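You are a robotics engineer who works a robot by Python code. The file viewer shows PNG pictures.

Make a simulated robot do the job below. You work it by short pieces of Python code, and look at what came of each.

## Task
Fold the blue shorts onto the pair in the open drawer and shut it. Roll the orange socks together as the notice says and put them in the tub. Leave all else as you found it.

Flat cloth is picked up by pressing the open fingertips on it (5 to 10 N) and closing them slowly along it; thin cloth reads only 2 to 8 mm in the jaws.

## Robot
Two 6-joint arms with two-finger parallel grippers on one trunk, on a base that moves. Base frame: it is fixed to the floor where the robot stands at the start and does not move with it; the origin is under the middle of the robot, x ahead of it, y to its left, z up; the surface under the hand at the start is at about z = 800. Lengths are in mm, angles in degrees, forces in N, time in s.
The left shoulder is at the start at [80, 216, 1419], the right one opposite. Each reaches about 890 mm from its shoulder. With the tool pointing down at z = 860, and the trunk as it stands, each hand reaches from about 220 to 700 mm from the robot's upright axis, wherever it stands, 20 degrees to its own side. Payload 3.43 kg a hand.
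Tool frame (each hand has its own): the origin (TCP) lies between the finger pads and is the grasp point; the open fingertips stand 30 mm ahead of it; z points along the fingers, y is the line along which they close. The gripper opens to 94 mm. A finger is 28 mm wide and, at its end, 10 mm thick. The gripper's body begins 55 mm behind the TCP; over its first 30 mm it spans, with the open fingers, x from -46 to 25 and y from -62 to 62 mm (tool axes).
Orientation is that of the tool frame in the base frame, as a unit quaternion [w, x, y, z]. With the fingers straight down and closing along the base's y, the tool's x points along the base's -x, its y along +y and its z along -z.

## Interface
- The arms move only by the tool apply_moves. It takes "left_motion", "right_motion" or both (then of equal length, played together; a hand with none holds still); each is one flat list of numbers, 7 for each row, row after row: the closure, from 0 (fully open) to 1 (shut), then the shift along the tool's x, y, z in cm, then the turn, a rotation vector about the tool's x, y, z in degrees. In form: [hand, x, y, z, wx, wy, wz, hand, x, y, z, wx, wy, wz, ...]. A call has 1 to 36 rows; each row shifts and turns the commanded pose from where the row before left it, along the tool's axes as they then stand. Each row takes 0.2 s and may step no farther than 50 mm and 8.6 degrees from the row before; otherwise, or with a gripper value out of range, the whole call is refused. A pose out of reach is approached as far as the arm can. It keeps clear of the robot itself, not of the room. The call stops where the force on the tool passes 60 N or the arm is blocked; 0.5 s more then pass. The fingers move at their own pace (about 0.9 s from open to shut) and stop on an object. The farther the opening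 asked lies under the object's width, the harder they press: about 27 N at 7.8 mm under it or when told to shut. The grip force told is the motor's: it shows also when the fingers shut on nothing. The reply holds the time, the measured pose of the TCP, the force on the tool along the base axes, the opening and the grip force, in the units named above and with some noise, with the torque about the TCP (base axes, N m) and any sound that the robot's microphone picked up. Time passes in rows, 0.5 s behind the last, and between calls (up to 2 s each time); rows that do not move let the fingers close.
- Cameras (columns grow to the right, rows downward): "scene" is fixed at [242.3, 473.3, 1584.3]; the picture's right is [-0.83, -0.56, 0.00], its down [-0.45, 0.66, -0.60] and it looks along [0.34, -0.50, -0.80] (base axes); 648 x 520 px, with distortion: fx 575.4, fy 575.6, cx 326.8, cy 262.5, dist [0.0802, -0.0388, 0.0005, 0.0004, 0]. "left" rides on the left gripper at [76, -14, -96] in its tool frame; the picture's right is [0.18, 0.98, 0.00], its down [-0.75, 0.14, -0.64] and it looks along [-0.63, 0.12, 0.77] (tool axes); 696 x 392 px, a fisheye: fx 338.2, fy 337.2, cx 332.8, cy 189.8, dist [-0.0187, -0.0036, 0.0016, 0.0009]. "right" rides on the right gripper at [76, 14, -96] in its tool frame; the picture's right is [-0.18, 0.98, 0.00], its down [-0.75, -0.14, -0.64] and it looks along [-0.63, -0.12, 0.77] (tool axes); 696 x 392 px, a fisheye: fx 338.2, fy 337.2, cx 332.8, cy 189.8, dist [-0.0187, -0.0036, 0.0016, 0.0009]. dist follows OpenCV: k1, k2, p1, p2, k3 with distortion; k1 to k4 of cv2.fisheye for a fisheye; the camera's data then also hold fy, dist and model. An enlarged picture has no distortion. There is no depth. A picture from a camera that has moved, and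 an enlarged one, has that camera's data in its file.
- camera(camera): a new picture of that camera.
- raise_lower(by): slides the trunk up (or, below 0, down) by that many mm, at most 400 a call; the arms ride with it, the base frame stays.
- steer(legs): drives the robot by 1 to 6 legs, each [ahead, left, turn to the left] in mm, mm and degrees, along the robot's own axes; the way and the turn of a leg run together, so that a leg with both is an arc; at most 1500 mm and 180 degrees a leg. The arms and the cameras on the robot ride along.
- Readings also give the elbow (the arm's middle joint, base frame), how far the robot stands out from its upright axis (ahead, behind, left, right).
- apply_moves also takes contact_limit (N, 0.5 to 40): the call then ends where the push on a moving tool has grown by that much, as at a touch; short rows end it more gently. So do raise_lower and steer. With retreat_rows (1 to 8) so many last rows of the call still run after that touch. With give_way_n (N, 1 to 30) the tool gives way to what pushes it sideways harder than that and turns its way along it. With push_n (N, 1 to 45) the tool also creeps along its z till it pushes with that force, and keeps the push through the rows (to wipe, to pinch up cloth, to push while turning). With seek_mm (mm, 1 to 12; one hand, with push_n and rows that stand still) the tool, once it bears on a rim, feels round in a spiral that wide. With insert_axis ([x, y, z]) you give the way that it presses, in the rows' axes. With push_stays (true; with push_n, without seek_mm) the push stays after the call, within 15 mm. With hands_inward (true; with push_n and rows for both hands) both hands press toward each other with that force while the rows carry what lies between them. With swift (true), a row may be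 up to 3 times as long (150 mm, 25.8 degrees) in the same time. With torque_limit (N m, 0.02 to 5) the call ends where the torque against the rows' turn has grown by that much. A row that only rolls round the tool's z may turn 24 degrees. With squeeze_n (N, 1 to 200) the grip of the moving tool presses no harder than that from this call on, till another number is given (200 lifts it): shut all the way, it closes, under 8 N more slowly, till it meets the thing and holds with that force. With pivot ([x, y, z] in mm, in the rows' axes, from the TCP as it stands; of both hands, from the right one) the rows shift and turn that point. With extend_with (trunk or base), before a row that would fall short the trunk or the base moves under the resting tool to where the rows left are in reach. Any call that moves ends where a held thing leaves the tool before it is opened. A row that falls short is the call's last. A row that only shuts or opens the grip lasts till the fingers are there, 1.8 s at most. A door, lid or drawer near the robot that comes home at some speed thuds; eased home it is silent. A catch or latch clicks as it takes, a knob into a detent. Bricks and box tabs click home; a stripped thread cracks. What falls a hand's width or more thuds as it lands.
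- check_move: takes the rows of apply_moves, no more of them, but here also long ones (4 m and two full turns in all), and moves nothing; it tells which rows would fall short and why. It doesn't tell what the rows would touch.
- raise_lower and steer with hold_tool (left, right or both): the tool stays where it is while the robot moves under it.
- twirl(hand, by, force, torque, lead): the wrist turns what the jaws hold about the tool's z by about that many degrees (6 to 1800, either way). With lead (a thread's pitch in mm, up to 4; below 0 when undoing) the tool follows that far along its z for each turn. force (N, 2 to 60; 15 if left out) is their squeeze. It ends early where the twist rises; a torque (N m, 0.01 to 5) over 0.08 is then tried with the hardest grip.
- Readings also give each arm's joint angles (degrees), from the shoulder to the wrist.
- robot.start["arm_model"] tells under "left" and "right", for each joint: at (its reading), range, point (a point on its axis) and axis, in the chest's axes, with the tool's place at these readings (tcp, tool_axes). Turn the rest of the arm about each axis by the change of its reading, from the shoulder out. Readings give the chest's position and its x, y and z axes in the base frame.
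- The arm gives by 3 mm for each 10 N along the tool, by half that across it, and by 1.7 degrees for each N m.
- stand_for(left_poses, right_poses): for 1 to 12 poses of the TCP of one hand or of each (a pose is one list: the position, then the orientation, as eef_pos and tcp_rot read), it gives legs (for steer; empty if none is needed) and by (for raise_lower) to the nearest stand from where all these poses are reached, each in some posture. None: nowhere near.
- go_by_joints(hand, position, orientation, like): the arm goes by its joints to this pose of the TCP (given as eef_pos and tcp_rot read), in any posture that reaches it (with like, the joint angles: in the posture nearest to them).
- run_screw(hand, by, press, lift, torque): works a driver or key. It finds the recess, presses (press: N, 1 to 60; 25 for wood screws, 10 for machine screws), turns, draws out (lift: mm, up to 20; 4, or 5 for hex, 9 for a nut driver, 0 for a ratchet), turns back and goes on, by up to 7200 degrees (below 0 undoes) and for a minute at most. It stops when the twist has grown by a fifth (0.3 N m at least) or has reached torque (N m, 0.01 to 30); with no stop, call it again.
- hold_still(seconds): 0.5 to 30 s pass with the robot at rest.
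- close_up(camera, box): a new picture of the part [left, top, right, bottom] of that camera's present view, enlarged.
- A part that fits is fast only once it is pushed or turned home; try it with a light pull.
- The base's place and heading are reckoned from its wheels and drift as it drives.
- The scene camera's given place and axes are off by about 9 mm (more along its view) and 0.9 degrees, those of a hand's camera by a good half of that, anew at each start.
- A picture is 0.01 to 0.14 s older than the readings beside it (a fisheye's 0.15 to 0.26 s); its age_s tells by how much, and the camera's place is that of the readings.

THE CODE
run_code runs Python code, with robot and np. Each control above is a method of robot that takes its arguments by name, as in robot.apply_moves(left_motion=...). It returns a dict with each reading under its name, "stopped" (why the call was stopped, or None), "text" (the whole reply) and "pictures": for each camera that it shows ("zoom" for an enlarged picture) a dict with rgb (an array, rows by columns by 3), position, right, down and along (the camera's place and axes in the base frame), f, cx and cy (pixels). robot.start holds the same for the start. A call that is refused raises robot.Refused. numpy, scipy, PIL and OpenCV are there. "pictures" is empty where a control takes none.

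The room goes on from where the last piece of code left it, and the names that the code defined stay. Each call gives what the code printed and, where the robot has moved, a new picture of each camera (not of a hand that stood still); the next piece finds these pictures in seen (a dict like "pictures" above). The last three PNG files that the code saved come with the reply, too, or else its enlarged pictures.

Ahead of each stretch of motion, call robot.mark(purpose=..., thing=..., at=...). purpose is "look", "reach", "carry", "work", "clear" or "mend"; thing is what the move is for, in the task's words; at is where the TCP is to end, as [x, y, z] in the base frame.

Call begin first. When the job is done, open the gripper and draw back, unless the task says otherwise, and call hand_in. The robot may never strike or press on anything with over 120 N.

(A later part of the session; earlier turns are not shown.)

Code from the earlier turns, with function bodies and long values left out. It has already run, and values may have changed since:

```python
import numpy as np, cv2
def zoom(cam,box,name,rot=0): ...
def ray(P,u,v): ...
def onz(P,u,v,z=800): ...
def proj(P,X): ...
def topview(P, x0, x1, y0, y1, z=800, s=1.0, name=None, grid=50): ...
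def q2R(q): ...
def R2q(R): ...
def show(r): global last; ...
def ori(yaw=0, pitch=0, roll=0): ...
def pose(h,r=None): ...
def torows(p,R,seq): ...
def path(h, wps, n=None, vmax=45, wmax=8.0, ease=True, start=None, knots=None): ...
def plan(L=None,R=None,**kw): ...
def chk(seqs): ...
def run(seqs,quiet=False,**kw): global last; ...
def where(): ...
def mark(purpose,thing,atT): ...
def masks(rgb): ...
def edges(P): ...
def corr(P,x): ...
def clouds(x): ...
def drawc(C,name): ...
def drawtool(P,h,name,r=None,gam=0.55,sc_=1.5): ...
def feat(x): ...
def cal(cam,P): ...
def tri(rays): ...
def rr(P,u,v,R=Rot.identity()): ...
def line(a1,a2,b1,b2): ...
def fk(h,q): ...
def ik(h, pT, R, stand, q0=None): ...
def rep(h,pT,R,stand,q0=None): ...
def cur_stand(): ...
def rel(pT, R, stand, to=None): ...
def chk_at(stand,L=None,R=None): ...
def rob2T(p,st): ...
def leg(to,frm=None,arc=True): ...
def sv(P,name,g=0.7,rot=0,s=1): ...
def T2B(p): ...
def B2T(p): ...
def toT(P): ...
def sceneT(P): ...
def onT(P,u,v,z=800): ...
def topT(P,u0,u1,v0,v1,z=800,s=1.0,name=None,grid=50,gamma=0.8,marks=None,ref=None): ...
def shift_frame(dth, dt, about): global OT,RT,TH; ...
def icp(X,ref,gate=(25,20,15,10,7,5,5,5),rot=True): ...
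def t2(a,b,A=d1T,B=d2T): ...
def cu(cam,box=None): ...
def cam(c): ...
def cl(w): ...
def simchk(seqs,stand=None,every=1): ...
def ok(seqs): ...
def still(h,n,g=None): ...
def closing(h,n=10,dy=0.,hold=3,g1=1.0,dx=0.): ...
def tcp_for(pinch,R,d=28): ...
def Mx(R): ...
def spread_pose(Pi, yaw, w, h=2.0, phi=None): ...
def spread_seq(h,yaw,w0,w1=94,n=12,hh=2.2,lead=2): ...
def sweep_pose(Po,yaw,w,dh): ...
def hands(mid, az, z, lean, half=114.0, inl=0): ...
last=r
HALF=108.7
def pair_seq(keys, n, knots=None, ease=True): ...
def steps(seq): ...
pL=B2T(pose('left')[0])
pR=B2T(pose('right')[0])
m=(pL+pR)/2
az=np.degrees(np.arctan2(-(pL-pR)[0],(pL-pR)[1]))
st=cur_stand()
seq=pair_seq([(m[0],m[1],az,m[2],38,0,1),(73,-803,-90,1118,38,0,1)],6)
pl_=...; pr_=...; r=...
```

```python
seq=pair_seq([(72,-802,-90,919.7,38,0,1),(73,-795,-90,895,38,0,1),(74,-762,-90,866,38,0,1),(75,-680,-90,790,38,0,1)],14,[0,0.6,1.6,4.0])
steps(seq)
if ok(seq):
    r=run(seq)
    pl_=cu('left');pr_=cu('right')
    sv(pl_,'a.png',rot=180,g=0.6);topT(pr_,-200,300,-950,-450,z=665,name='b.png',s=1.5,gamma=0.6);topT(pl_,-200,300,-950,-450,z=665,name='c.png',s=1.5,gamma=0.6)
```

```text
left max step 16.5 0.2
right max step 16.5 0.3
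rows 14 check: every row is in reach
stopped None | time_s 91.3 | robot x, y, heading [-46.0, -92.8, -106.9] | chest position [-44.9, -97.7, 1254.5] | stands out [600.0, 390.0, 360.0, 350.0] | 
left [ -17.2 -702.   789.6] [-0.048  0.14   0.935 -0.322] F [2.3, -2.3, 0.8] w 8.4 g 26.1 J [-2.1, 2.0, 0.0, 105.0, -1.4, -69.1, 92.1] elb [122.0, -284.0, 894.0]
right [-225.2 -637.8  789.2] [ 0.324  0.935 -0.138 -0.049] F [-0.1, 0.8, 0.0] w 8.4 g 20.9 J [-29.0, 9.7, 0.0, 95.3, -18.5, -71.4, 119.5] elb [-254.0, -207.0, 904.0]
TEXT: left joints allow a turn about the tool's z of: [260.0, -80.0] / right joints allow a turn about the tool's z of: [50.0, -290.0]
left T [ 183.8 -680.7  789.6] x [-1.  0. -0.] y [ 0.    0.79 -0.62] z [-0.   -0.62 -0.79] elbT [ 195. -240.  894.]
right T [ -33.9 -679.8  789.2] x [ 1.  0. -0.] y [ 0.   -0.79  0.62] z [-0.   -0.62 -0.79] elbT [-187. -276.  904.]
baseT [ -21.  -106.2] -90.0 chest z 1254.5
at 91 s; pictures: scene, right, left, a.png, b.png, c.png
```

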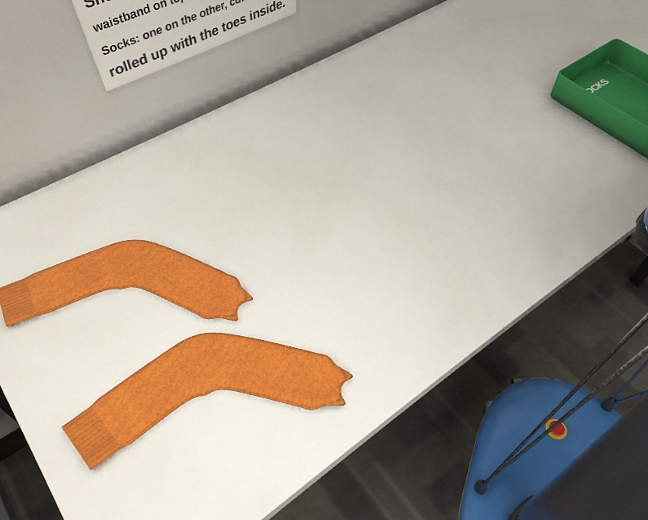

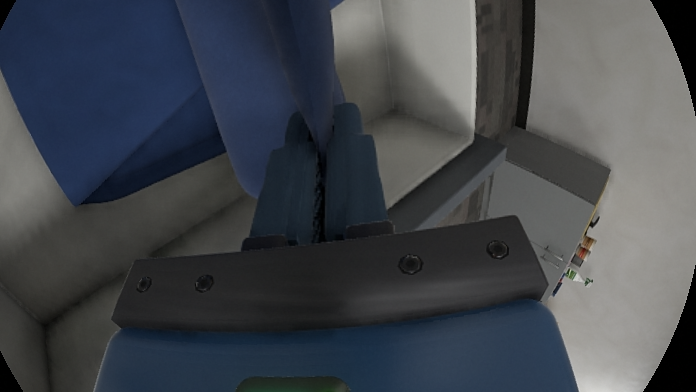

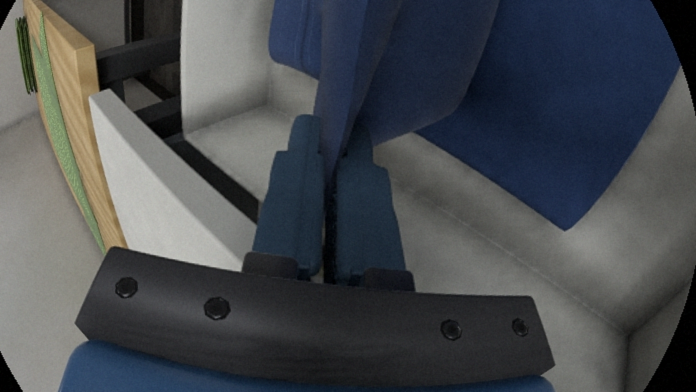

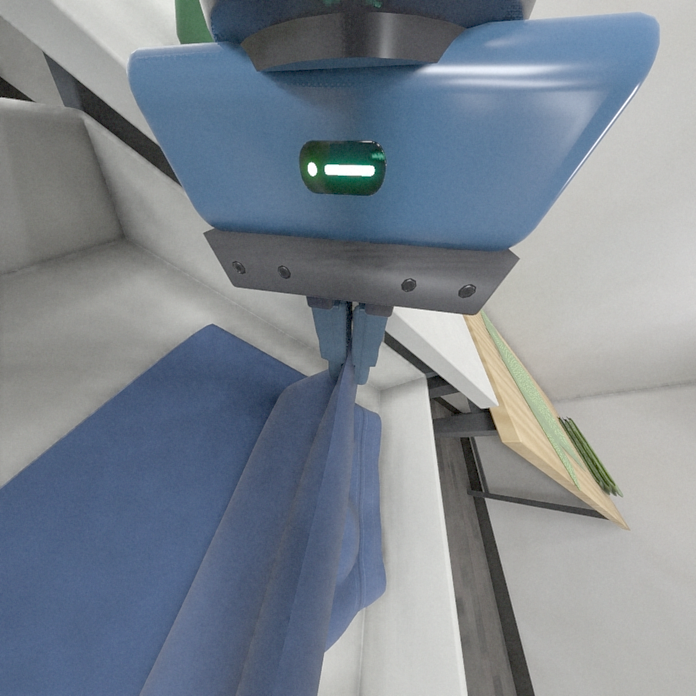

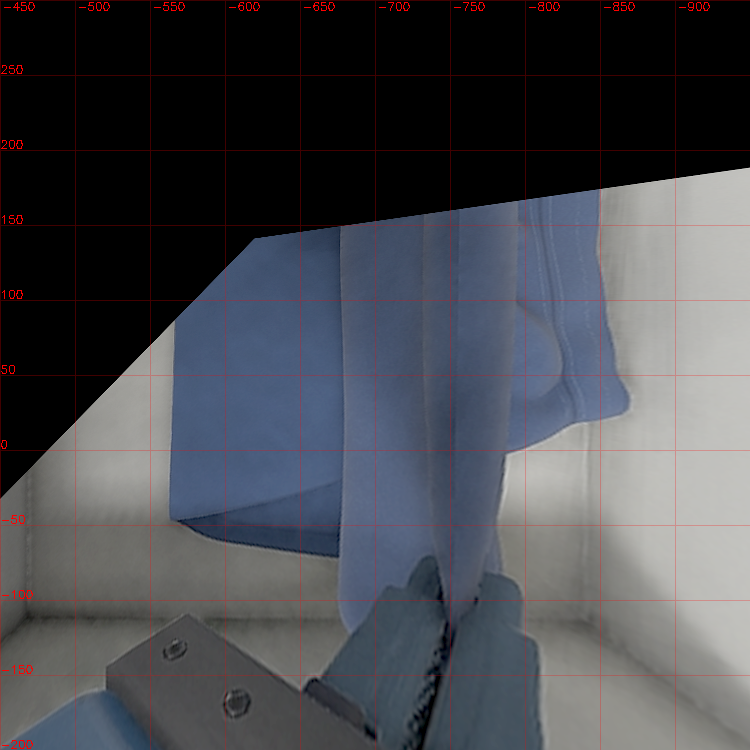

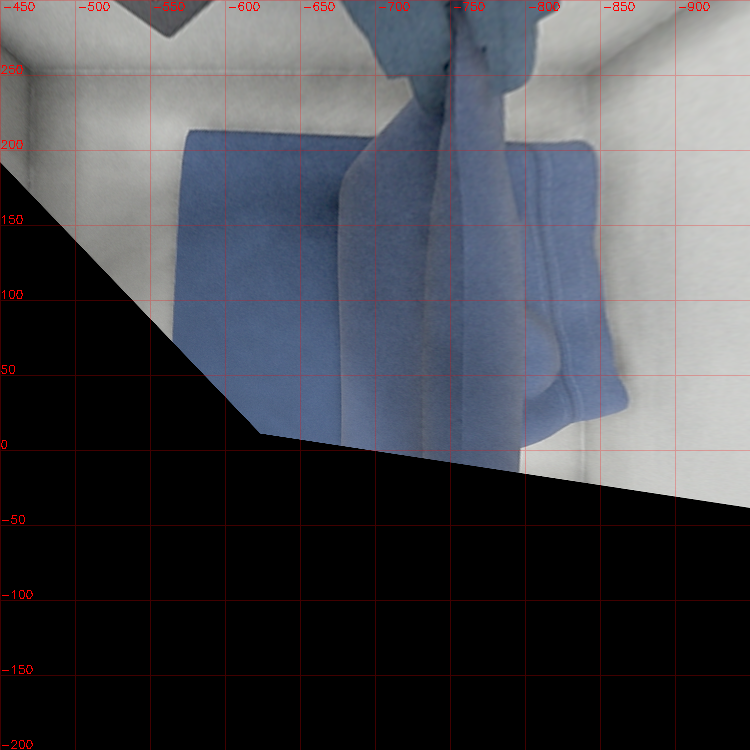

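```python
seq=pair_seq([(75,-680.3,-90,789.4,38,0,1),(76,-632,-90.3,746,39,0,1),(76.5,-597,-90.6,720,40,0,1)],10,[0,1.4,2.4])
if ok(seq):
    r=run(seq)
    pl_=cu('left');pr_=cu('right')
    sv(pl_,'a.png',rot=180,g=0.6);topT(pr_,-200,300,-950,-450,z=665,name='b.png',s=1.5,gamma=0.6);topT(pl_,-200,300,-950,-450,z=665,name='c.png',s=1.5,gamma=0.6)
```

```text
rows 10 check: every row is in reach
stopped None | time_s 94.1 | robot x, y, heading [-46.0, -92.8, -106.9] | chest position [-44.9, -97.7, 1254.5] | stands out [520.0, 390.0, 360.0, 350.0] | 
left [   7.9 -623.1  719.4] [-0.051  0.14   0.93  -0.337] F [0.5, -2.5, 1.6] w 8.4 g 26.5 J [-2.4, -12.6, 0.0, 106.4, -1.7, -53.9, 92.7] elb [152.0, -196.0, 893.0]
right [-199.2 -558.2  719.9] [ 0.337  0.929 -0.144 -0.051] F [-1.0, 1.4, 0.1] w 8.4 g 20.9 J [-36.5, -2.4, 0.0, 96.6, -25.6, -62.9, 132.6] elb [-267.0, -132.0, 891.0]
TEXT: left joints allow a turn about the tool's z of: [260.0, -80.0] / right joints allow a turn about the tool's z of: [40.0, -300.0]
left T [ 184.9 -597.9  719.4] x [-1.  0.  0.] y [ 0.    0.77 -0.64] z [-0.   -0.64 -0.77] elbT [ 198. -147.  893.]
right T [ -32.2 -596.1  719.9] x [ 1.   -0.01  0.  ] y [-0.01 -0.77  0.64] z [-0.01 -0.64 -0.77] elbT [-221. -208.  891.]
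baseT [ -21.  -106.2] -90.0 chest z 1254.5
at 94 s; pictures: scene, right, left, a.png, b.png, c.png
```

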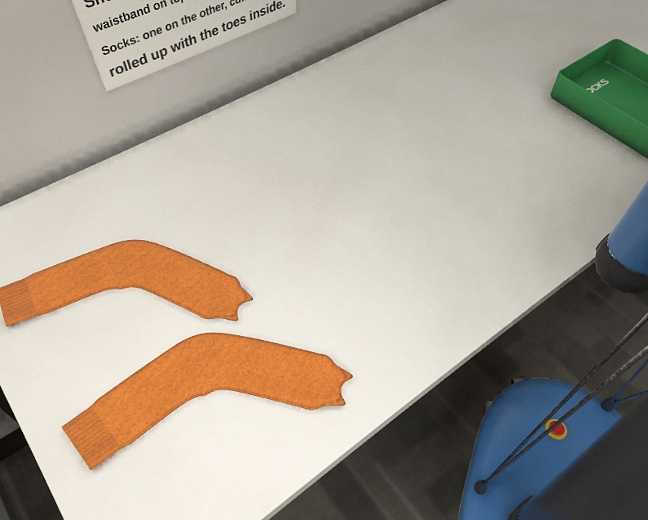

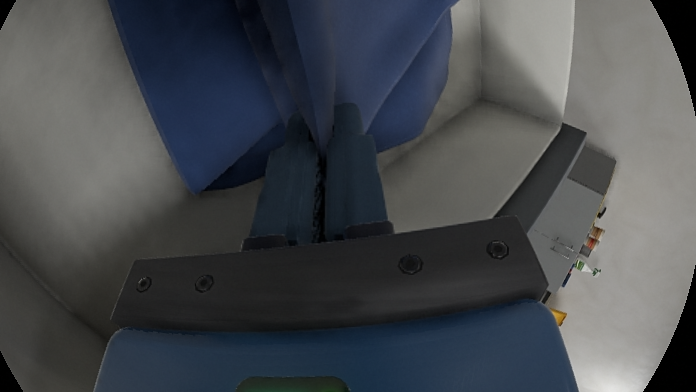

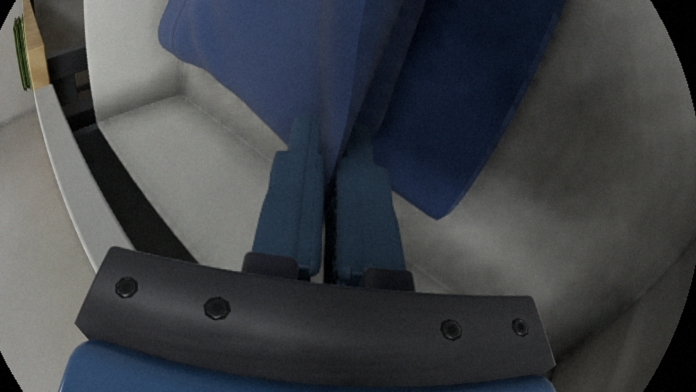

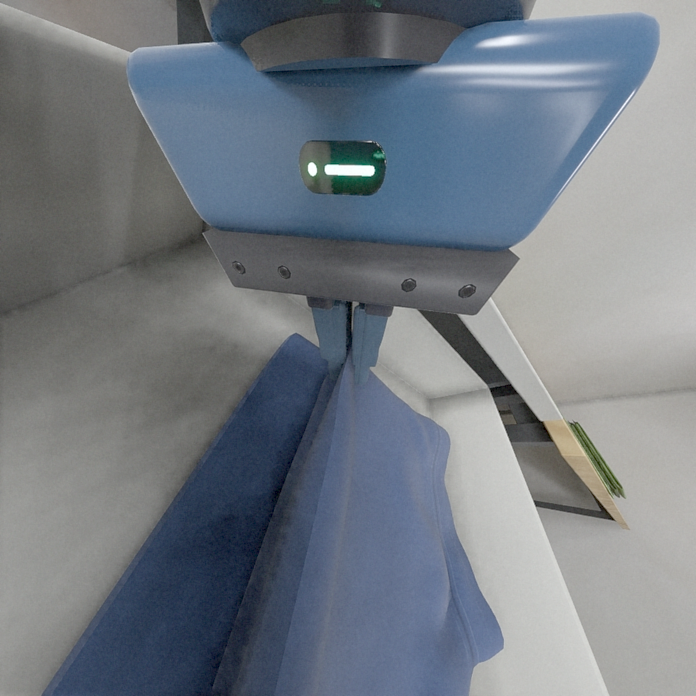

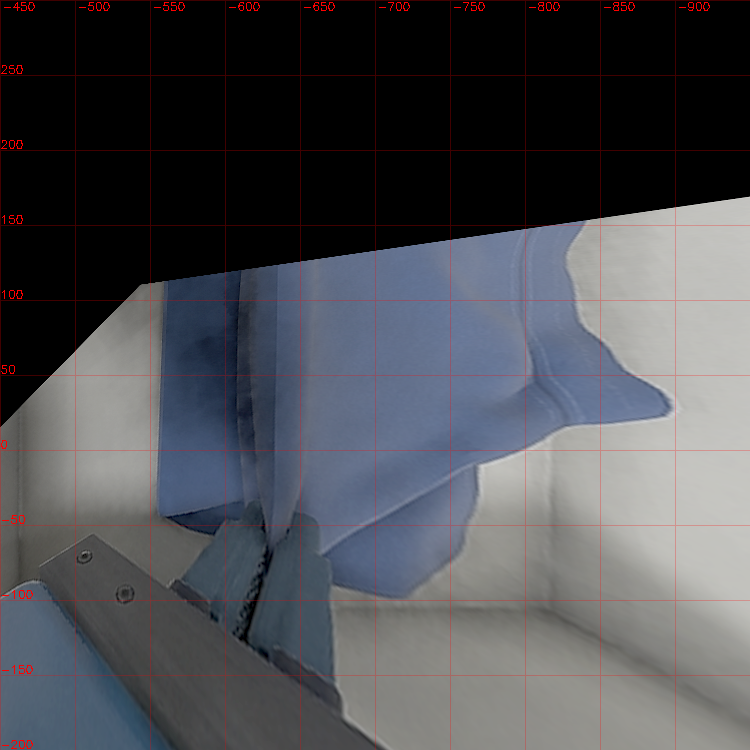

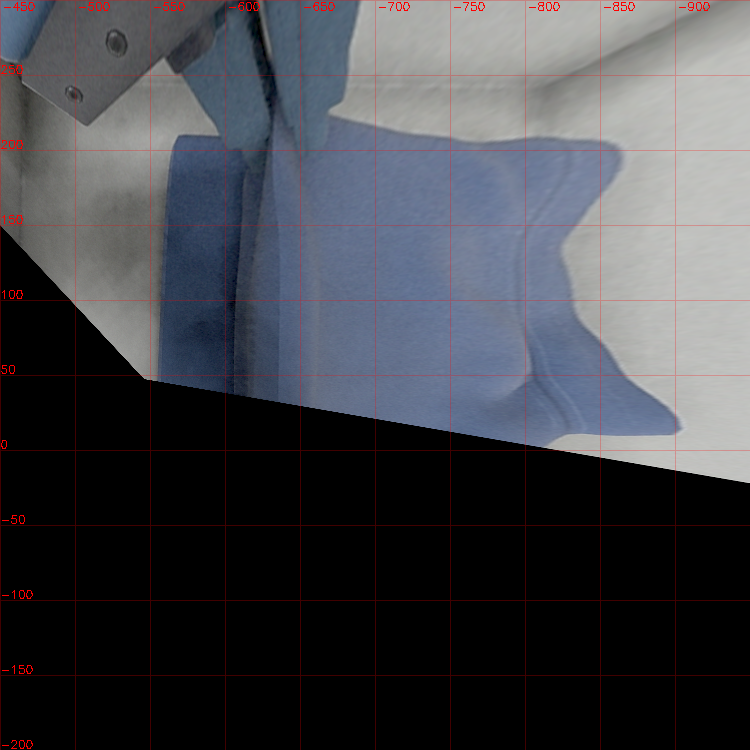

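```python
mark('clear','blue shorts',[76,-580,880])
seq=pair_seq([(76.3,-597,-90.5,719.6,40,0,1),(76.3,-590,-90.5,714,40,0,1),(76.3,-589,-90.5,716,40,0,cl(34)),(76.3,-586,-90.5,720,40,0,cl(38)),(75,-558,-90.5,752,38,0,cl(38)),(70,-560,-90.5,800,24,0,cl(38)),(66,-600,-90.5,860,12,0,cl(38))],19,[0,2,5,7,11,15,19],ease=False)
steps(seq);simchk(seq)
if ok(seq):
    r=run(seq)
    pl_=cu('left');pr_=cu('right')
    sv(pl_,'a.png',rot=180,g=0.6);topT(pr_,-200,300,-950,-450,z=668,name='b.png',s=1.5,gamma=0.6);topT(pl_,-200,300,-950,-450,z=668,name='c.png',s=1.5,gamma=0.6)
```

```text
left max step 21.6 4.3
right max step 21.6 4.3
left max err 0.0 qmin [  -3.  -17.  106.   -1. -114.   92.] qmax [ -2.   9. 122.  -1. -53.  92.] elbow z min 890
right max err 0.0 qmin [ -40.   -6.   96.  -26. -113.  115.] qmax [-28.  16. 113.  -6. -62. 134.] elbow z min 890
rows 19 check: every row is in reach
stopped None | time_s 98.9 | robot x, y, heading [-46.0, -92.8, -106.9] | chest position [-44.7, -97.2, 1254.5] | stands out [520.0, 390.0, 360.0, 350.0] | 
left [  -2.1 -621.7  860.4] [-0.017  0.152  0.982 -0.107] F [0.9, -1.4, 1.6] w 38.4 g 0.0 J [-3.4, 8.2, 0.0, 118.3, -0.7, -114.1, 92.4] elb [107.0, -320.0, 901.0]
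right [-210.2 -557.8  860.5] [ 0.104  0.983 -0.151 -0.015] F [-0.9, 2.8, -0.9] w 37.2 g 0.1 J [-27.7, 14.9, 0.0, 109.1, -6.1, -113.1, 115.3] elb [-250.0, -238.0, 914.0]
TEXT: left joints allow a turn about the tool's z of: [260.0, -80.0] / right joints allow a turn about the tool's z of: [50.0, -280.0]
left T [ 174.9 -599.5  860.4] x [-1.    0.01  0.  ] y [ 0.01  0.98 -0.22] z [-0.   -0.22 -0.98] elbT [ 191. -279.  901.]
right T [ -42.8 -598.9  860.5] x [ 1.   -0.01  0.  ] y [-0.01 -0.98  0.21] z [-0.   -0.21 -0.98] elbT [-174. -305.  914.]
baseT [ -21.  -106.2] -90.0 chest z 1254.5
at 99 s; pictures: scene, right, left, a.png, b.png, c.png
```

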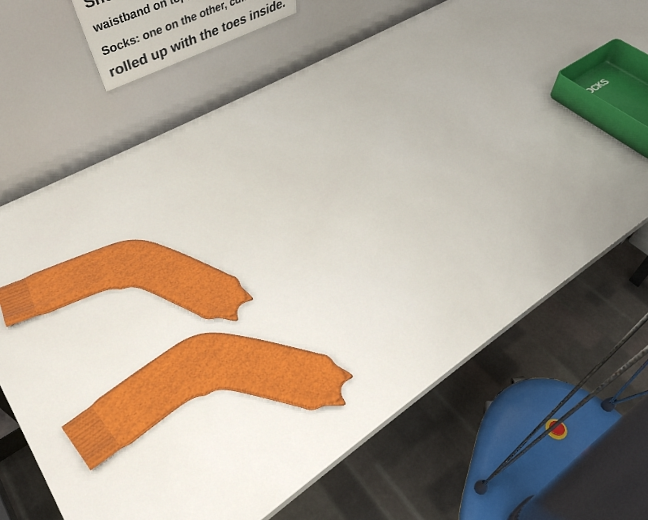

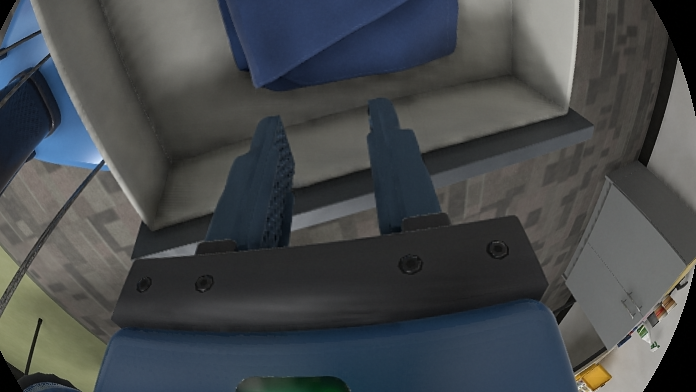

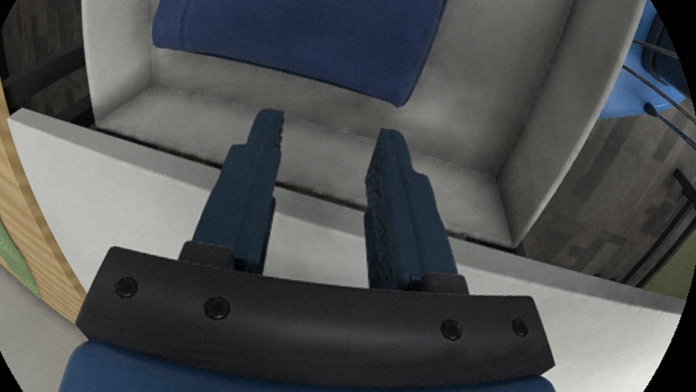

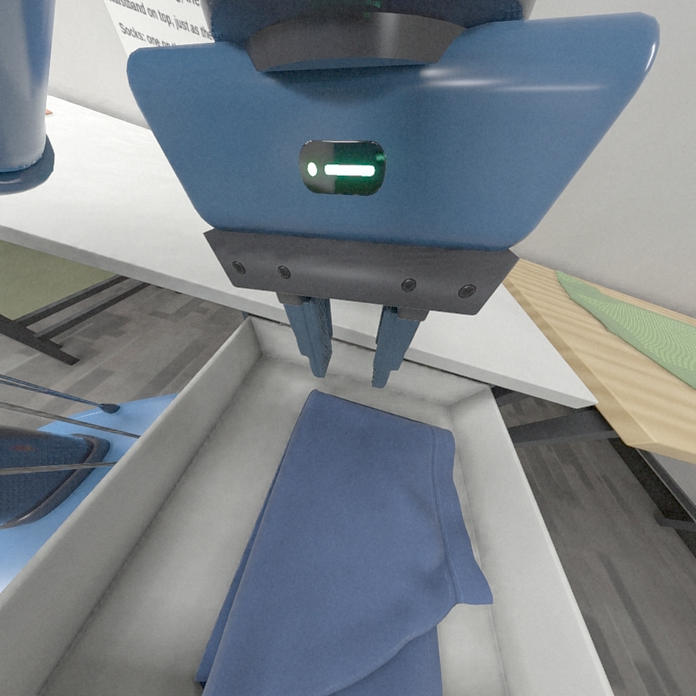

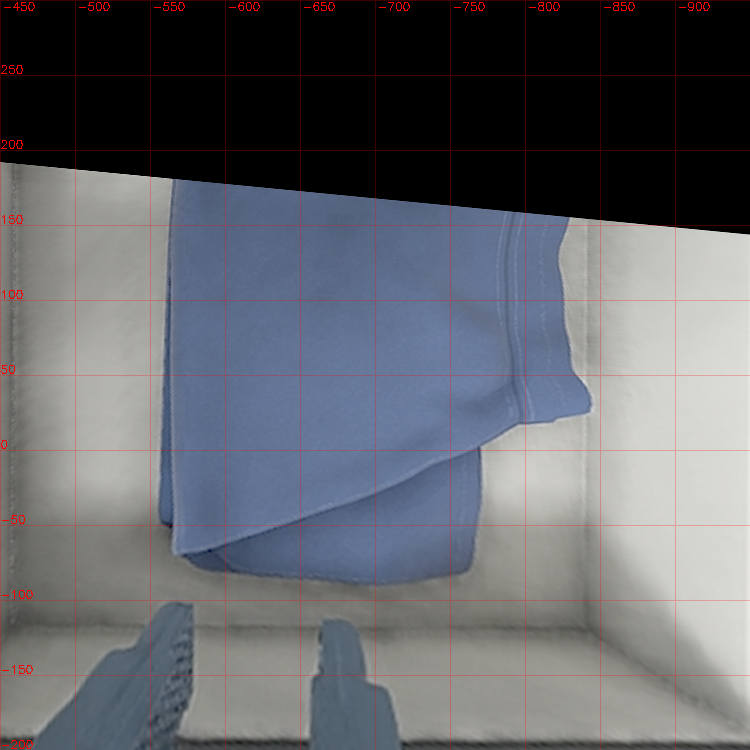

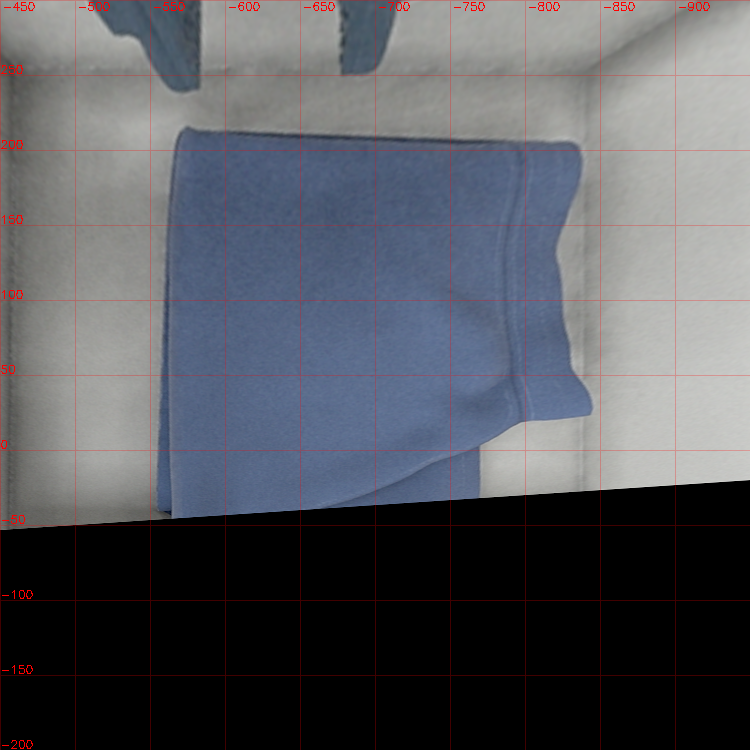

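```python
for z in (755,765,775): print(z,np.round(onT(cam('right'),[134,592,137,570],[257,127,238,110],z)))
topT(pr_,-300,0,-950,-350,z=765,name='b.png',s=2,gamma=0.6)
Rp_=ori(180-12,-72);print(Mx(Rp_).round(2))
st=cur_stand();q=last['right_joint angles']
for u in (-180,0,150,300):
    q=rep('right',tcp_for([u,-525,700],Rp_,30),Rp_,st,q)
```

```text
755 [[-148. -414.  755.]
 [-156. -902.  755.]
 [-128. -431.  755.]
 [-125. -853.  755.]]
765 [[-140. -423.  765.]
 [-147. -887.  765.]
 [-121. -439.  765.]
 [-117. -841.  765.]]
775 [[-131. -431.  775.]
 [-138. -873.  775.]
 [-113. -447.  775.]
 [-110. -829.  775.]]
[[ 0.3  -0.21  0.93]
 [-0.06 -0.98 -0.2 ]
 [ 0.95  0.   -0.31]]
right err 0.0 q [  29.    0.   74.   68. -101.   70.] elbowT [-255. -219.  892.] elbow rob [ 113. -234.] wristT [-399. -479.  773.]
right err 0.0 q [ -4.  -6.  81.  76. -71.  80.] elbowT [-237. -182.  890.] elbow rob [  76. -216.] wristT [-219. -479.  773.]
right err 0.0 q [-30.   1.  74.  80. -46.  86.] elbowT [-216. -222.  893.] elbow rob [ 115. -195.] wristT [ -69. -479.  773.]
right err 0.0 q [-47.  18.  50.  91. -29.  78.] elbowT [-126. -287.  923.] elbow rob [ 181. -105.] wristT [  81. -479.  773.]
at 99 s; pictures: b.png
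```

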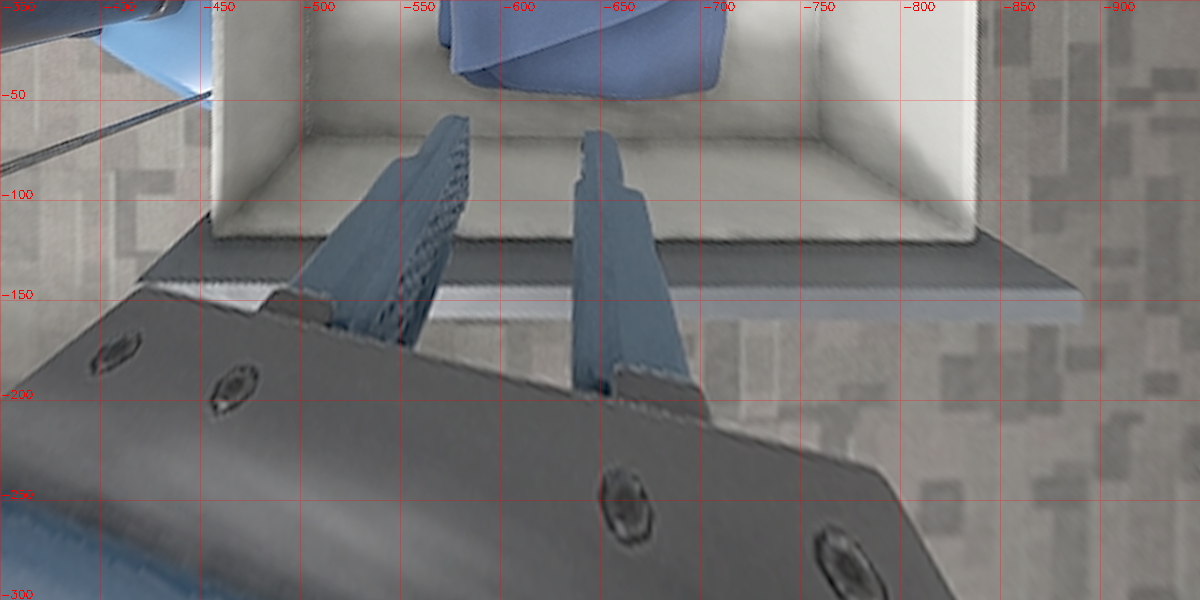

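```python
pre=tcp_for([-178,-533,702],Rp_,30)
Ra=ori(176,-22,-10);Rb_=ori(171,-55,-3)
s=plan(R=[([-165,-580,858],Ra,0.8),([-232,-540,790],Rb_,1),(pre,Rp_,1)],vmax=38)
simchk(s)
print([np.round(B2T(p+R.apply([0,0,30]))).tolist() for p,R,g in s['right']])
mark('reach','open drawer',pre)
if ok(s):
    r=run(s)
    sv(cu('right'),'a.png',g=0.6)
```

```text
right max err 28.5 qmin [ -24.    1.   74.   -2. -115.   70.] qmax [  28.   15.  112.   68. -100.  114.] elbow z min 893
[[-57.0, -603.0, 831.0], [-86.0, -597.0, 831.0], [-116.0, -590.0, 830.0], [-140.0, -582.0, 830.0], [-159.0, -574.0, 830.0], [-177.0, -567.0, 823.0], [-193.0, -559.0, 810.0], [-204.0, -550.0, 793.0], [-208.0, -543.0, 774.0], [-201.0, -538.0, 748.0], [-186.0, -534.0, 717.0], [-178.0, -533.0, 702.0]]
rows 12 check: right hand would fall short: row 2, 3, 4, 5 (row 2: joint 5 at its end (1 is at the shoulder); short by 21.0 mm and 4.0 degrees; another posture of the arm reaches the last pose; with extend_with the robot looks for a place from which the rows are in reach)
at 99 s; pictures: scene
```

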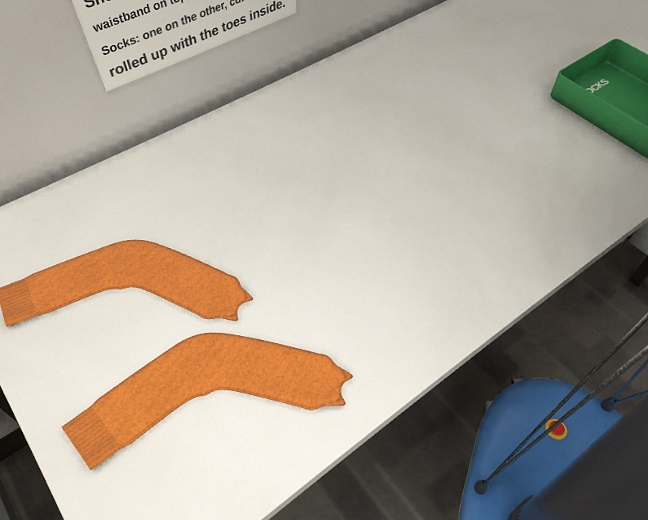

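```python
Ra=ori(178,-20,20);Rb_=ori(171,-55,10)
s=plan(R=[([-165,-580,850],Ra,0.8),([-230,-535,785],Rb_,1),(pre,Rp_,1)],vmax=38)
simchk(s)
print([np.round(B2T(p+R.apply([0,0,30]))).tolist() for p,R,g in s['right']])
if ok(s):
    r=run(s)
    sv(cu('right'),'a.png',g=0.6)
```

```text
right max err 0.0 qmin [ -25.   -3.   74.   -4. -112.   70.] qmax [  29.   13.  122.   68. -100.  113.] elbow z min 891
[[-59.0, -604.0, 831.0], [-95.0, -601.0, 830.0], [-128.0, -596.0, 827.0], [-153.0, -591.0, 824.0], [-170.0, -582.0, 818.0], [-186.0, -570.0, 808.0], [-199.0, -557.0, 795.0], [-206.0, -547.0, 780.0], [-205.0, -540.0, 763.0], [-198.0, -536.0, 740.0], [-185.0, -534.0, 714.0], [-178.0, -533.0, 702.0]]
rows 12 check: every row is in reach
stopped None | time_s 101.8 | robot x, y, heading [-46.0, -92.8, -106.9] | chest position [-45.0, -97.6, 1254.5] | stands out [520.0, 390.0, 360.0, 430.0] | 
left [  -2.3 -622.   860. ] [-0.016  0.152  0.983 -0.106] F [2.2, -2.9, 2.9] w 38.4 g 0.0 J [-3.4, 8.3, 0.0, 118.2, -0.6, -114.2, 92.4] elb [107.0, -320.0, 901.0]
right [-345.5 -442.1  711. ] [ 0.147  0.784 -0.202  0.568] F [-2.0, 0.9, -3.7] w 0.0 g 21.3 J [28.6, 0.6, 0.0, 74.4, 67.8, -100.6, 70.2] elb [-304.0, -140.0, 893.0]
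TEXT: right joints allow a turn about the tool's z of: [100.0, -240.0]
left T [ 174.8 -599.8  860. ] x [-1.    0.01 -0.  ] y [ 0.01  0.98 -0.21] z [-0.   -0.21 -0.98] elbT [ 191. -279.  901.]
right T [-205.9 -527.6  711. ] x [ 0.3  -0.06  0.95] y [-0.21 -0.98  0.  ] z [ 0.93 -0.2  -0.31] elbT [-254. -226.  893.]
baseT [ -21.  -106.2] -90.0 chest z 1254.5
at 102 s; pictures: scene, right, a.png
```

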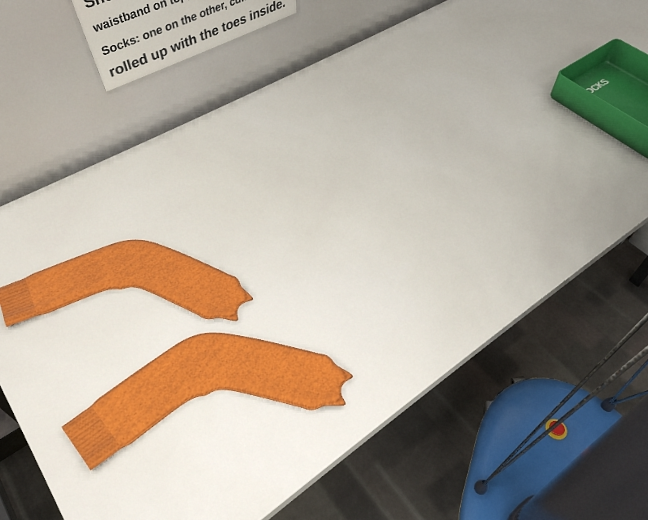

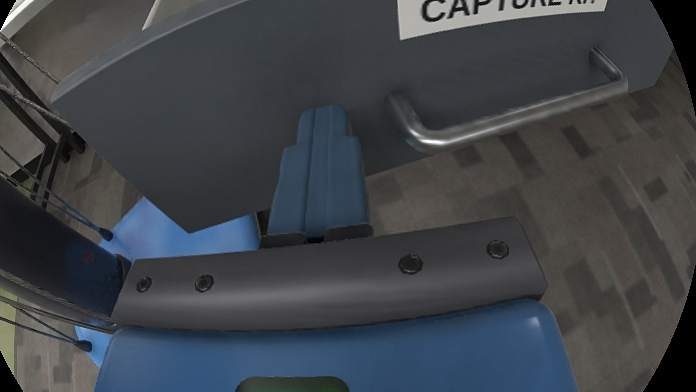

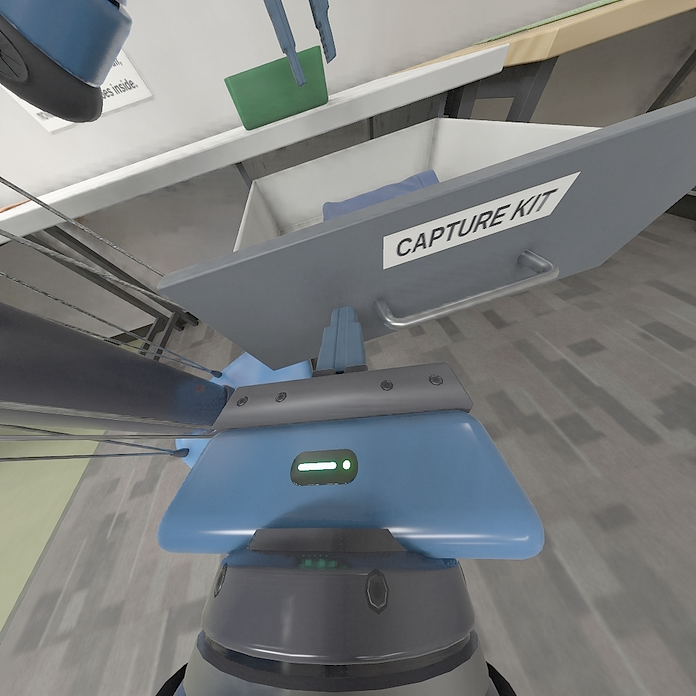

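```python
p0=B2T(pose('right')[0]);R0=pose('right')[1]
dirv=np.array([1,-0.009,0])
st_=[8,8,6,6,6,8,11,14]+[17]*16+[14,10,7]
cum=np.cumsum(st_);print(cum[-1])
full={'right':[(T2B(p0+dirv*c),R0,1) for c in np.arange(20,495,20)]}
print(ok(full))
seq={'right':[(T2B(p0+dirv*c),R0,1) for c in cum]}
mark('work','open drawer, push it shut',p0+dirv*470)
if ok(seq):
    r=run(seq)
    sv(cu('right'),'a.png',g=0.6);sv(cu('left'),'b.png',g=0.6,rot=180)
```

```text
370
rows 24 check: every row is in reach
True
rows 27 check: every row is in reach
stopped None | time_s 107.5 | robot x, y, heading [-46.0, -92.8, -106.9] | chest position [-45.0, -97.6, 1254.5] | stands out [520.0, 390.0, 360.0, 350.0] | 
left [  -2.3 -622.   860.1] [-0.017  0.152  0.982 -0.107] F [1.5, -4.6, 3.1] w 38.4 g 0.1 J [-3.4, 8.3, 0.0, 118.3, -0.6, -114.2, 92.4] elb [107.0, -320.0, 901.0]
right [   6.6 -551.7  710.6] [ 0.146  0.785 -0.201  0.567] F [-3.3, 3.3, -1.0] w 0.0 g 20.9 J [-34.6, 5.0, 0.0, 69.3, 80.0, -41.6, 86.6] elb [-254.0, -176.0, 897.0]
TEXT: right joints allow a turn about the tool's z of: [80.0, -260.0]
left T [ 174.8 -599.8  860.1] x [-1.    0.01  0.  ] y [ 0.01  0.98 -0.22] z [-0.   -0.22 -0.98] elbT [ 191. -279.  901.]
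right T [ 162.8 -530.   710.6] x [ 0.31 -0.06  0.95] y [-0.21 -0.98  0.  ] z [ 0.93 -0.2  -0.31] elbT [-196. -246.  897.]
baseT [ -21.  -106.2] -90.0 chest z 1254.5
at 108 s; pictures: scene, right, a.png, b.png
```

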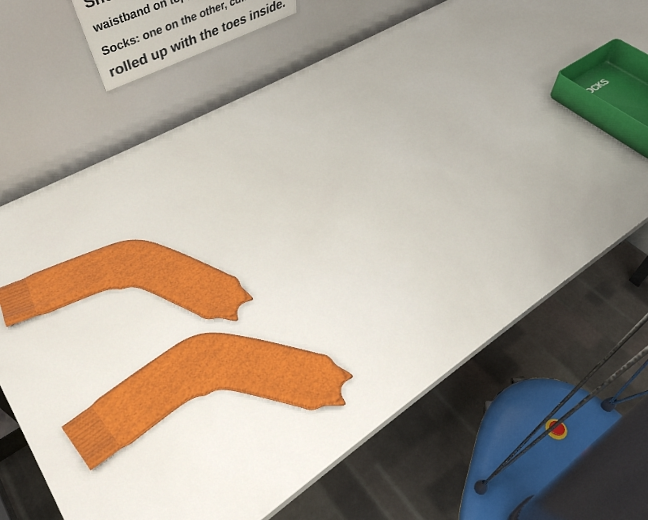

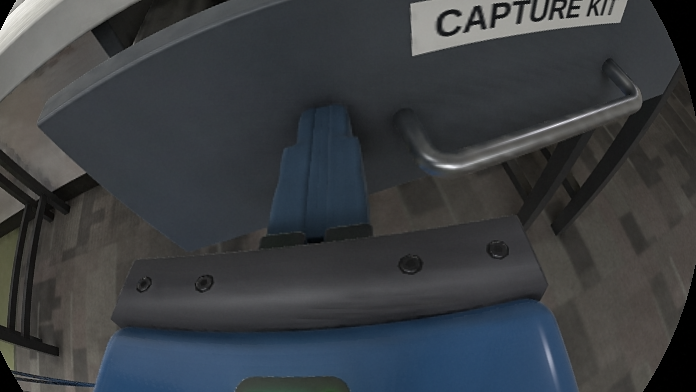

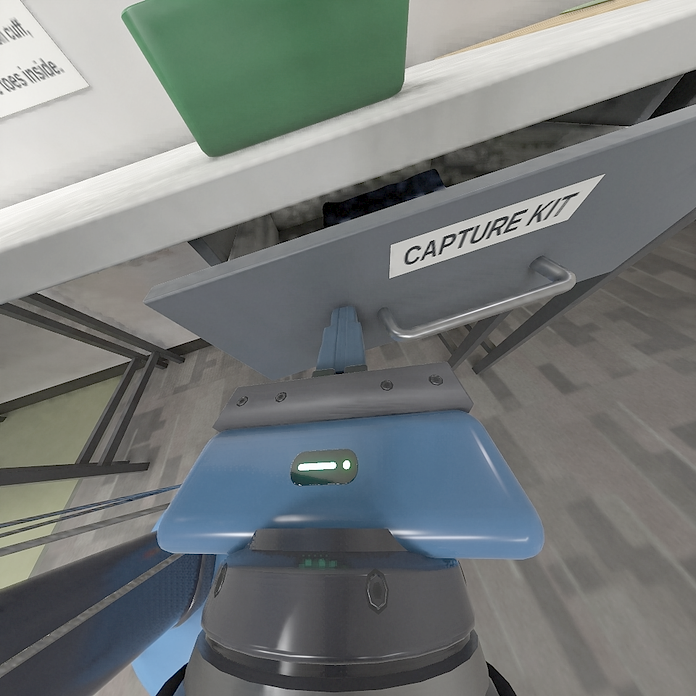

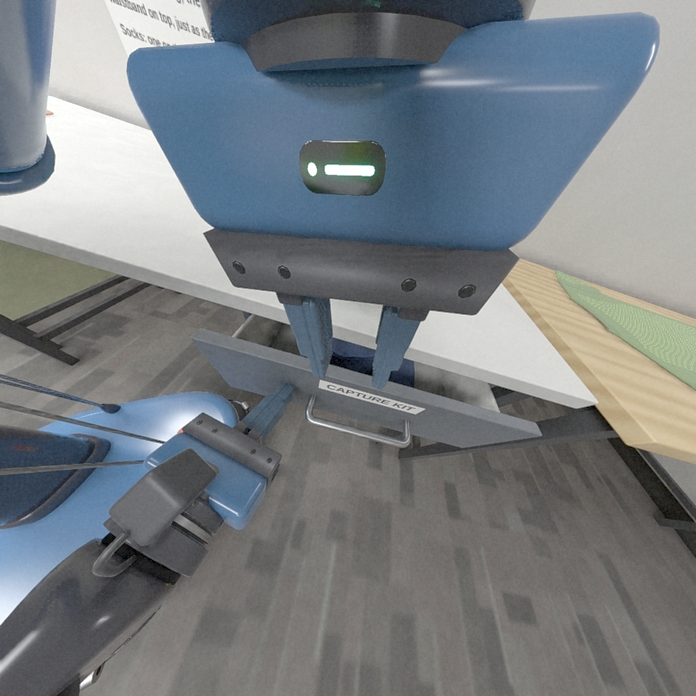

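```python
p0=B2T(pose('right')[0]);R0=pose('right')[1]
seq={'right':[(T2B(p0+dirv*c),R0,1) for c in np.arange(5,111,5)]}
r=run(seq,contact_limit=14)
sv(cu('right'),'a.png',g=0.6);sv(cu('left'),'b.png',g=0.6,rot=180)
```

```text
stopped stopped in row 16 (right hand): the force on the tool changed by as much as was asked; the commanded pose now lies on the row's line, as far along as the tool got | time_s 111.2 | robot x, y, heading [-45.8, -93.0, -106.9] | chest position [-45.5, -97.2, 1254.5] | stands out [520.0, 390.0, 360.0, 350.0] | 
left [  -2.3 -621.7  860.3] [-0.017  0.152  0.982 -0.107] F [0.6, -1.3, 2.3] w 38.4 g 0.0 J [-3.4, 8.3, 0.0, 118.2, -0.6, -114.2, 92.4] elb [108.0, -320.0, 901.0]
right [  69.6 -571.9  711.1] [ 0.147  0.784 -0.201  0.568] F [-5.4, 0.7, -1.4] w 0.0 g 21.6 J [-42.3, 12.7, 0.0, 59.1, 84.3, -34.0, 84.1] elb [-225.0, -215.9, 909.0]
TEXT: right joints allow a turn about the tool's z of: [90.0, -250.0] / heard: thud / stopped in row 16 (right hand): the force on the tool changed by as much as was asked; the commanded pose now lies on the row's line, as far along as the tool got
left T [ 174.7 -599.5  860.3] x [-1.    0.01  0.  ] y [ 0.01  0.98 -0.22] z [-0.   -0.22 -0.98] elbT [ 192. -279.  901.]
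right T [ 229.  -530.9  711.1] x [ 0.3  -0.06  0.95] y [-0.21 -0.98  0.  ] z [ 0.93 -0.2  -0.31] elbT [-156. -276.  909.]
baseT [ -20.8 -106.4] -90.0 chest z 1254.5
at 111 s; pictures: scene, right, a.png, b.png
```

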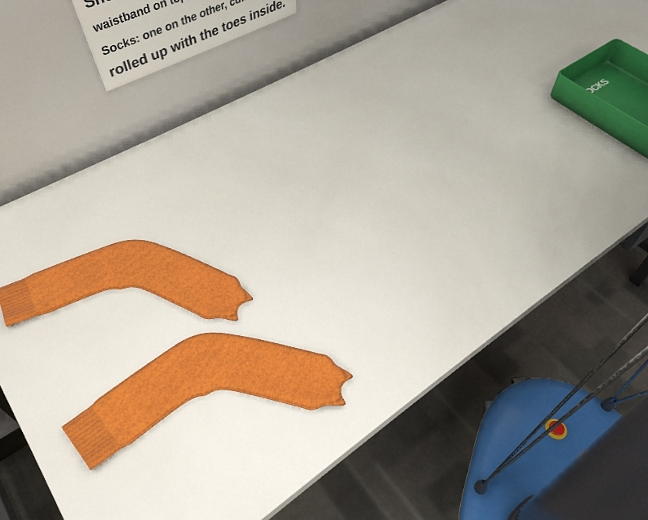

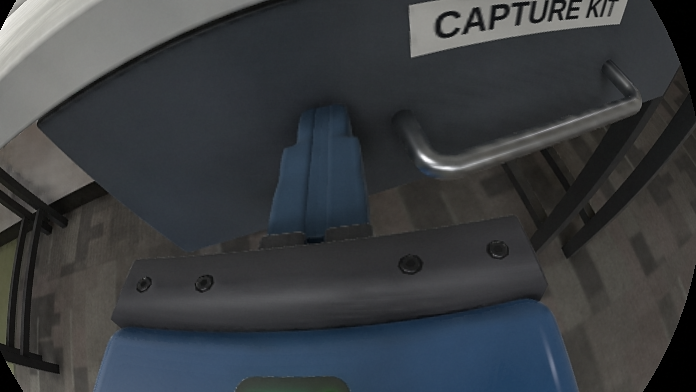

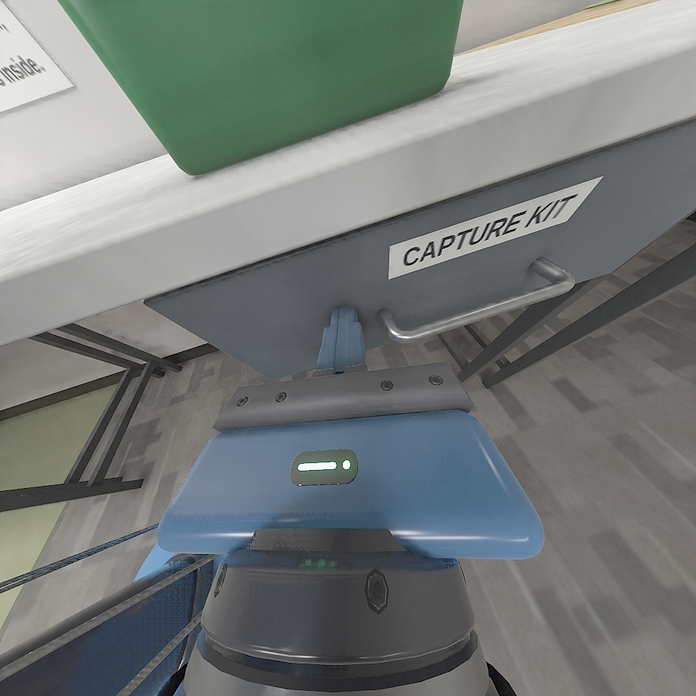

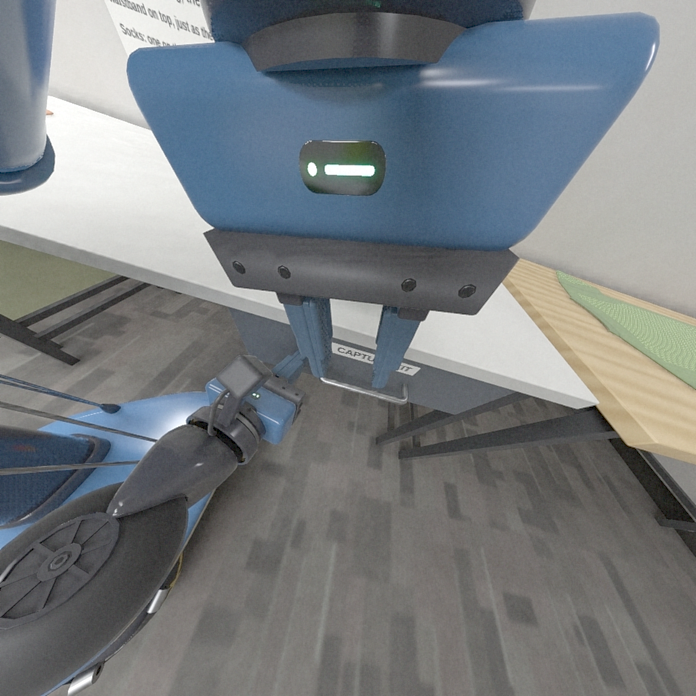

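```python
pr_=cu('right');pl_=cu('left')
print('near leg foot',np.round(onT(pr_,143,484,0)),'far',np.round(onT(pr_,[165,182],[366,360],0)))
topT(pr_,-300,1100,-200,1200,z=0,name='a.png',s=0.6,grid=100,gamma=0.6)
topT(pl_,-300,1100,-200,1200,z=0,name='b.png',s=0.6,grid=100,gamma=0.6)
ps=cu('scene',[0,200,400,500]);SOCK=ps
topT(ps,280,860,200,680,z=803,name='c.png',s=1.8,grid=25)
```

```text
near leg foot [309. 607.  -0.] far [[1022.  763.    0.]
 [1025.  635.    0.]]
at 111 s; pictures: a.png, b.png, c.png
```

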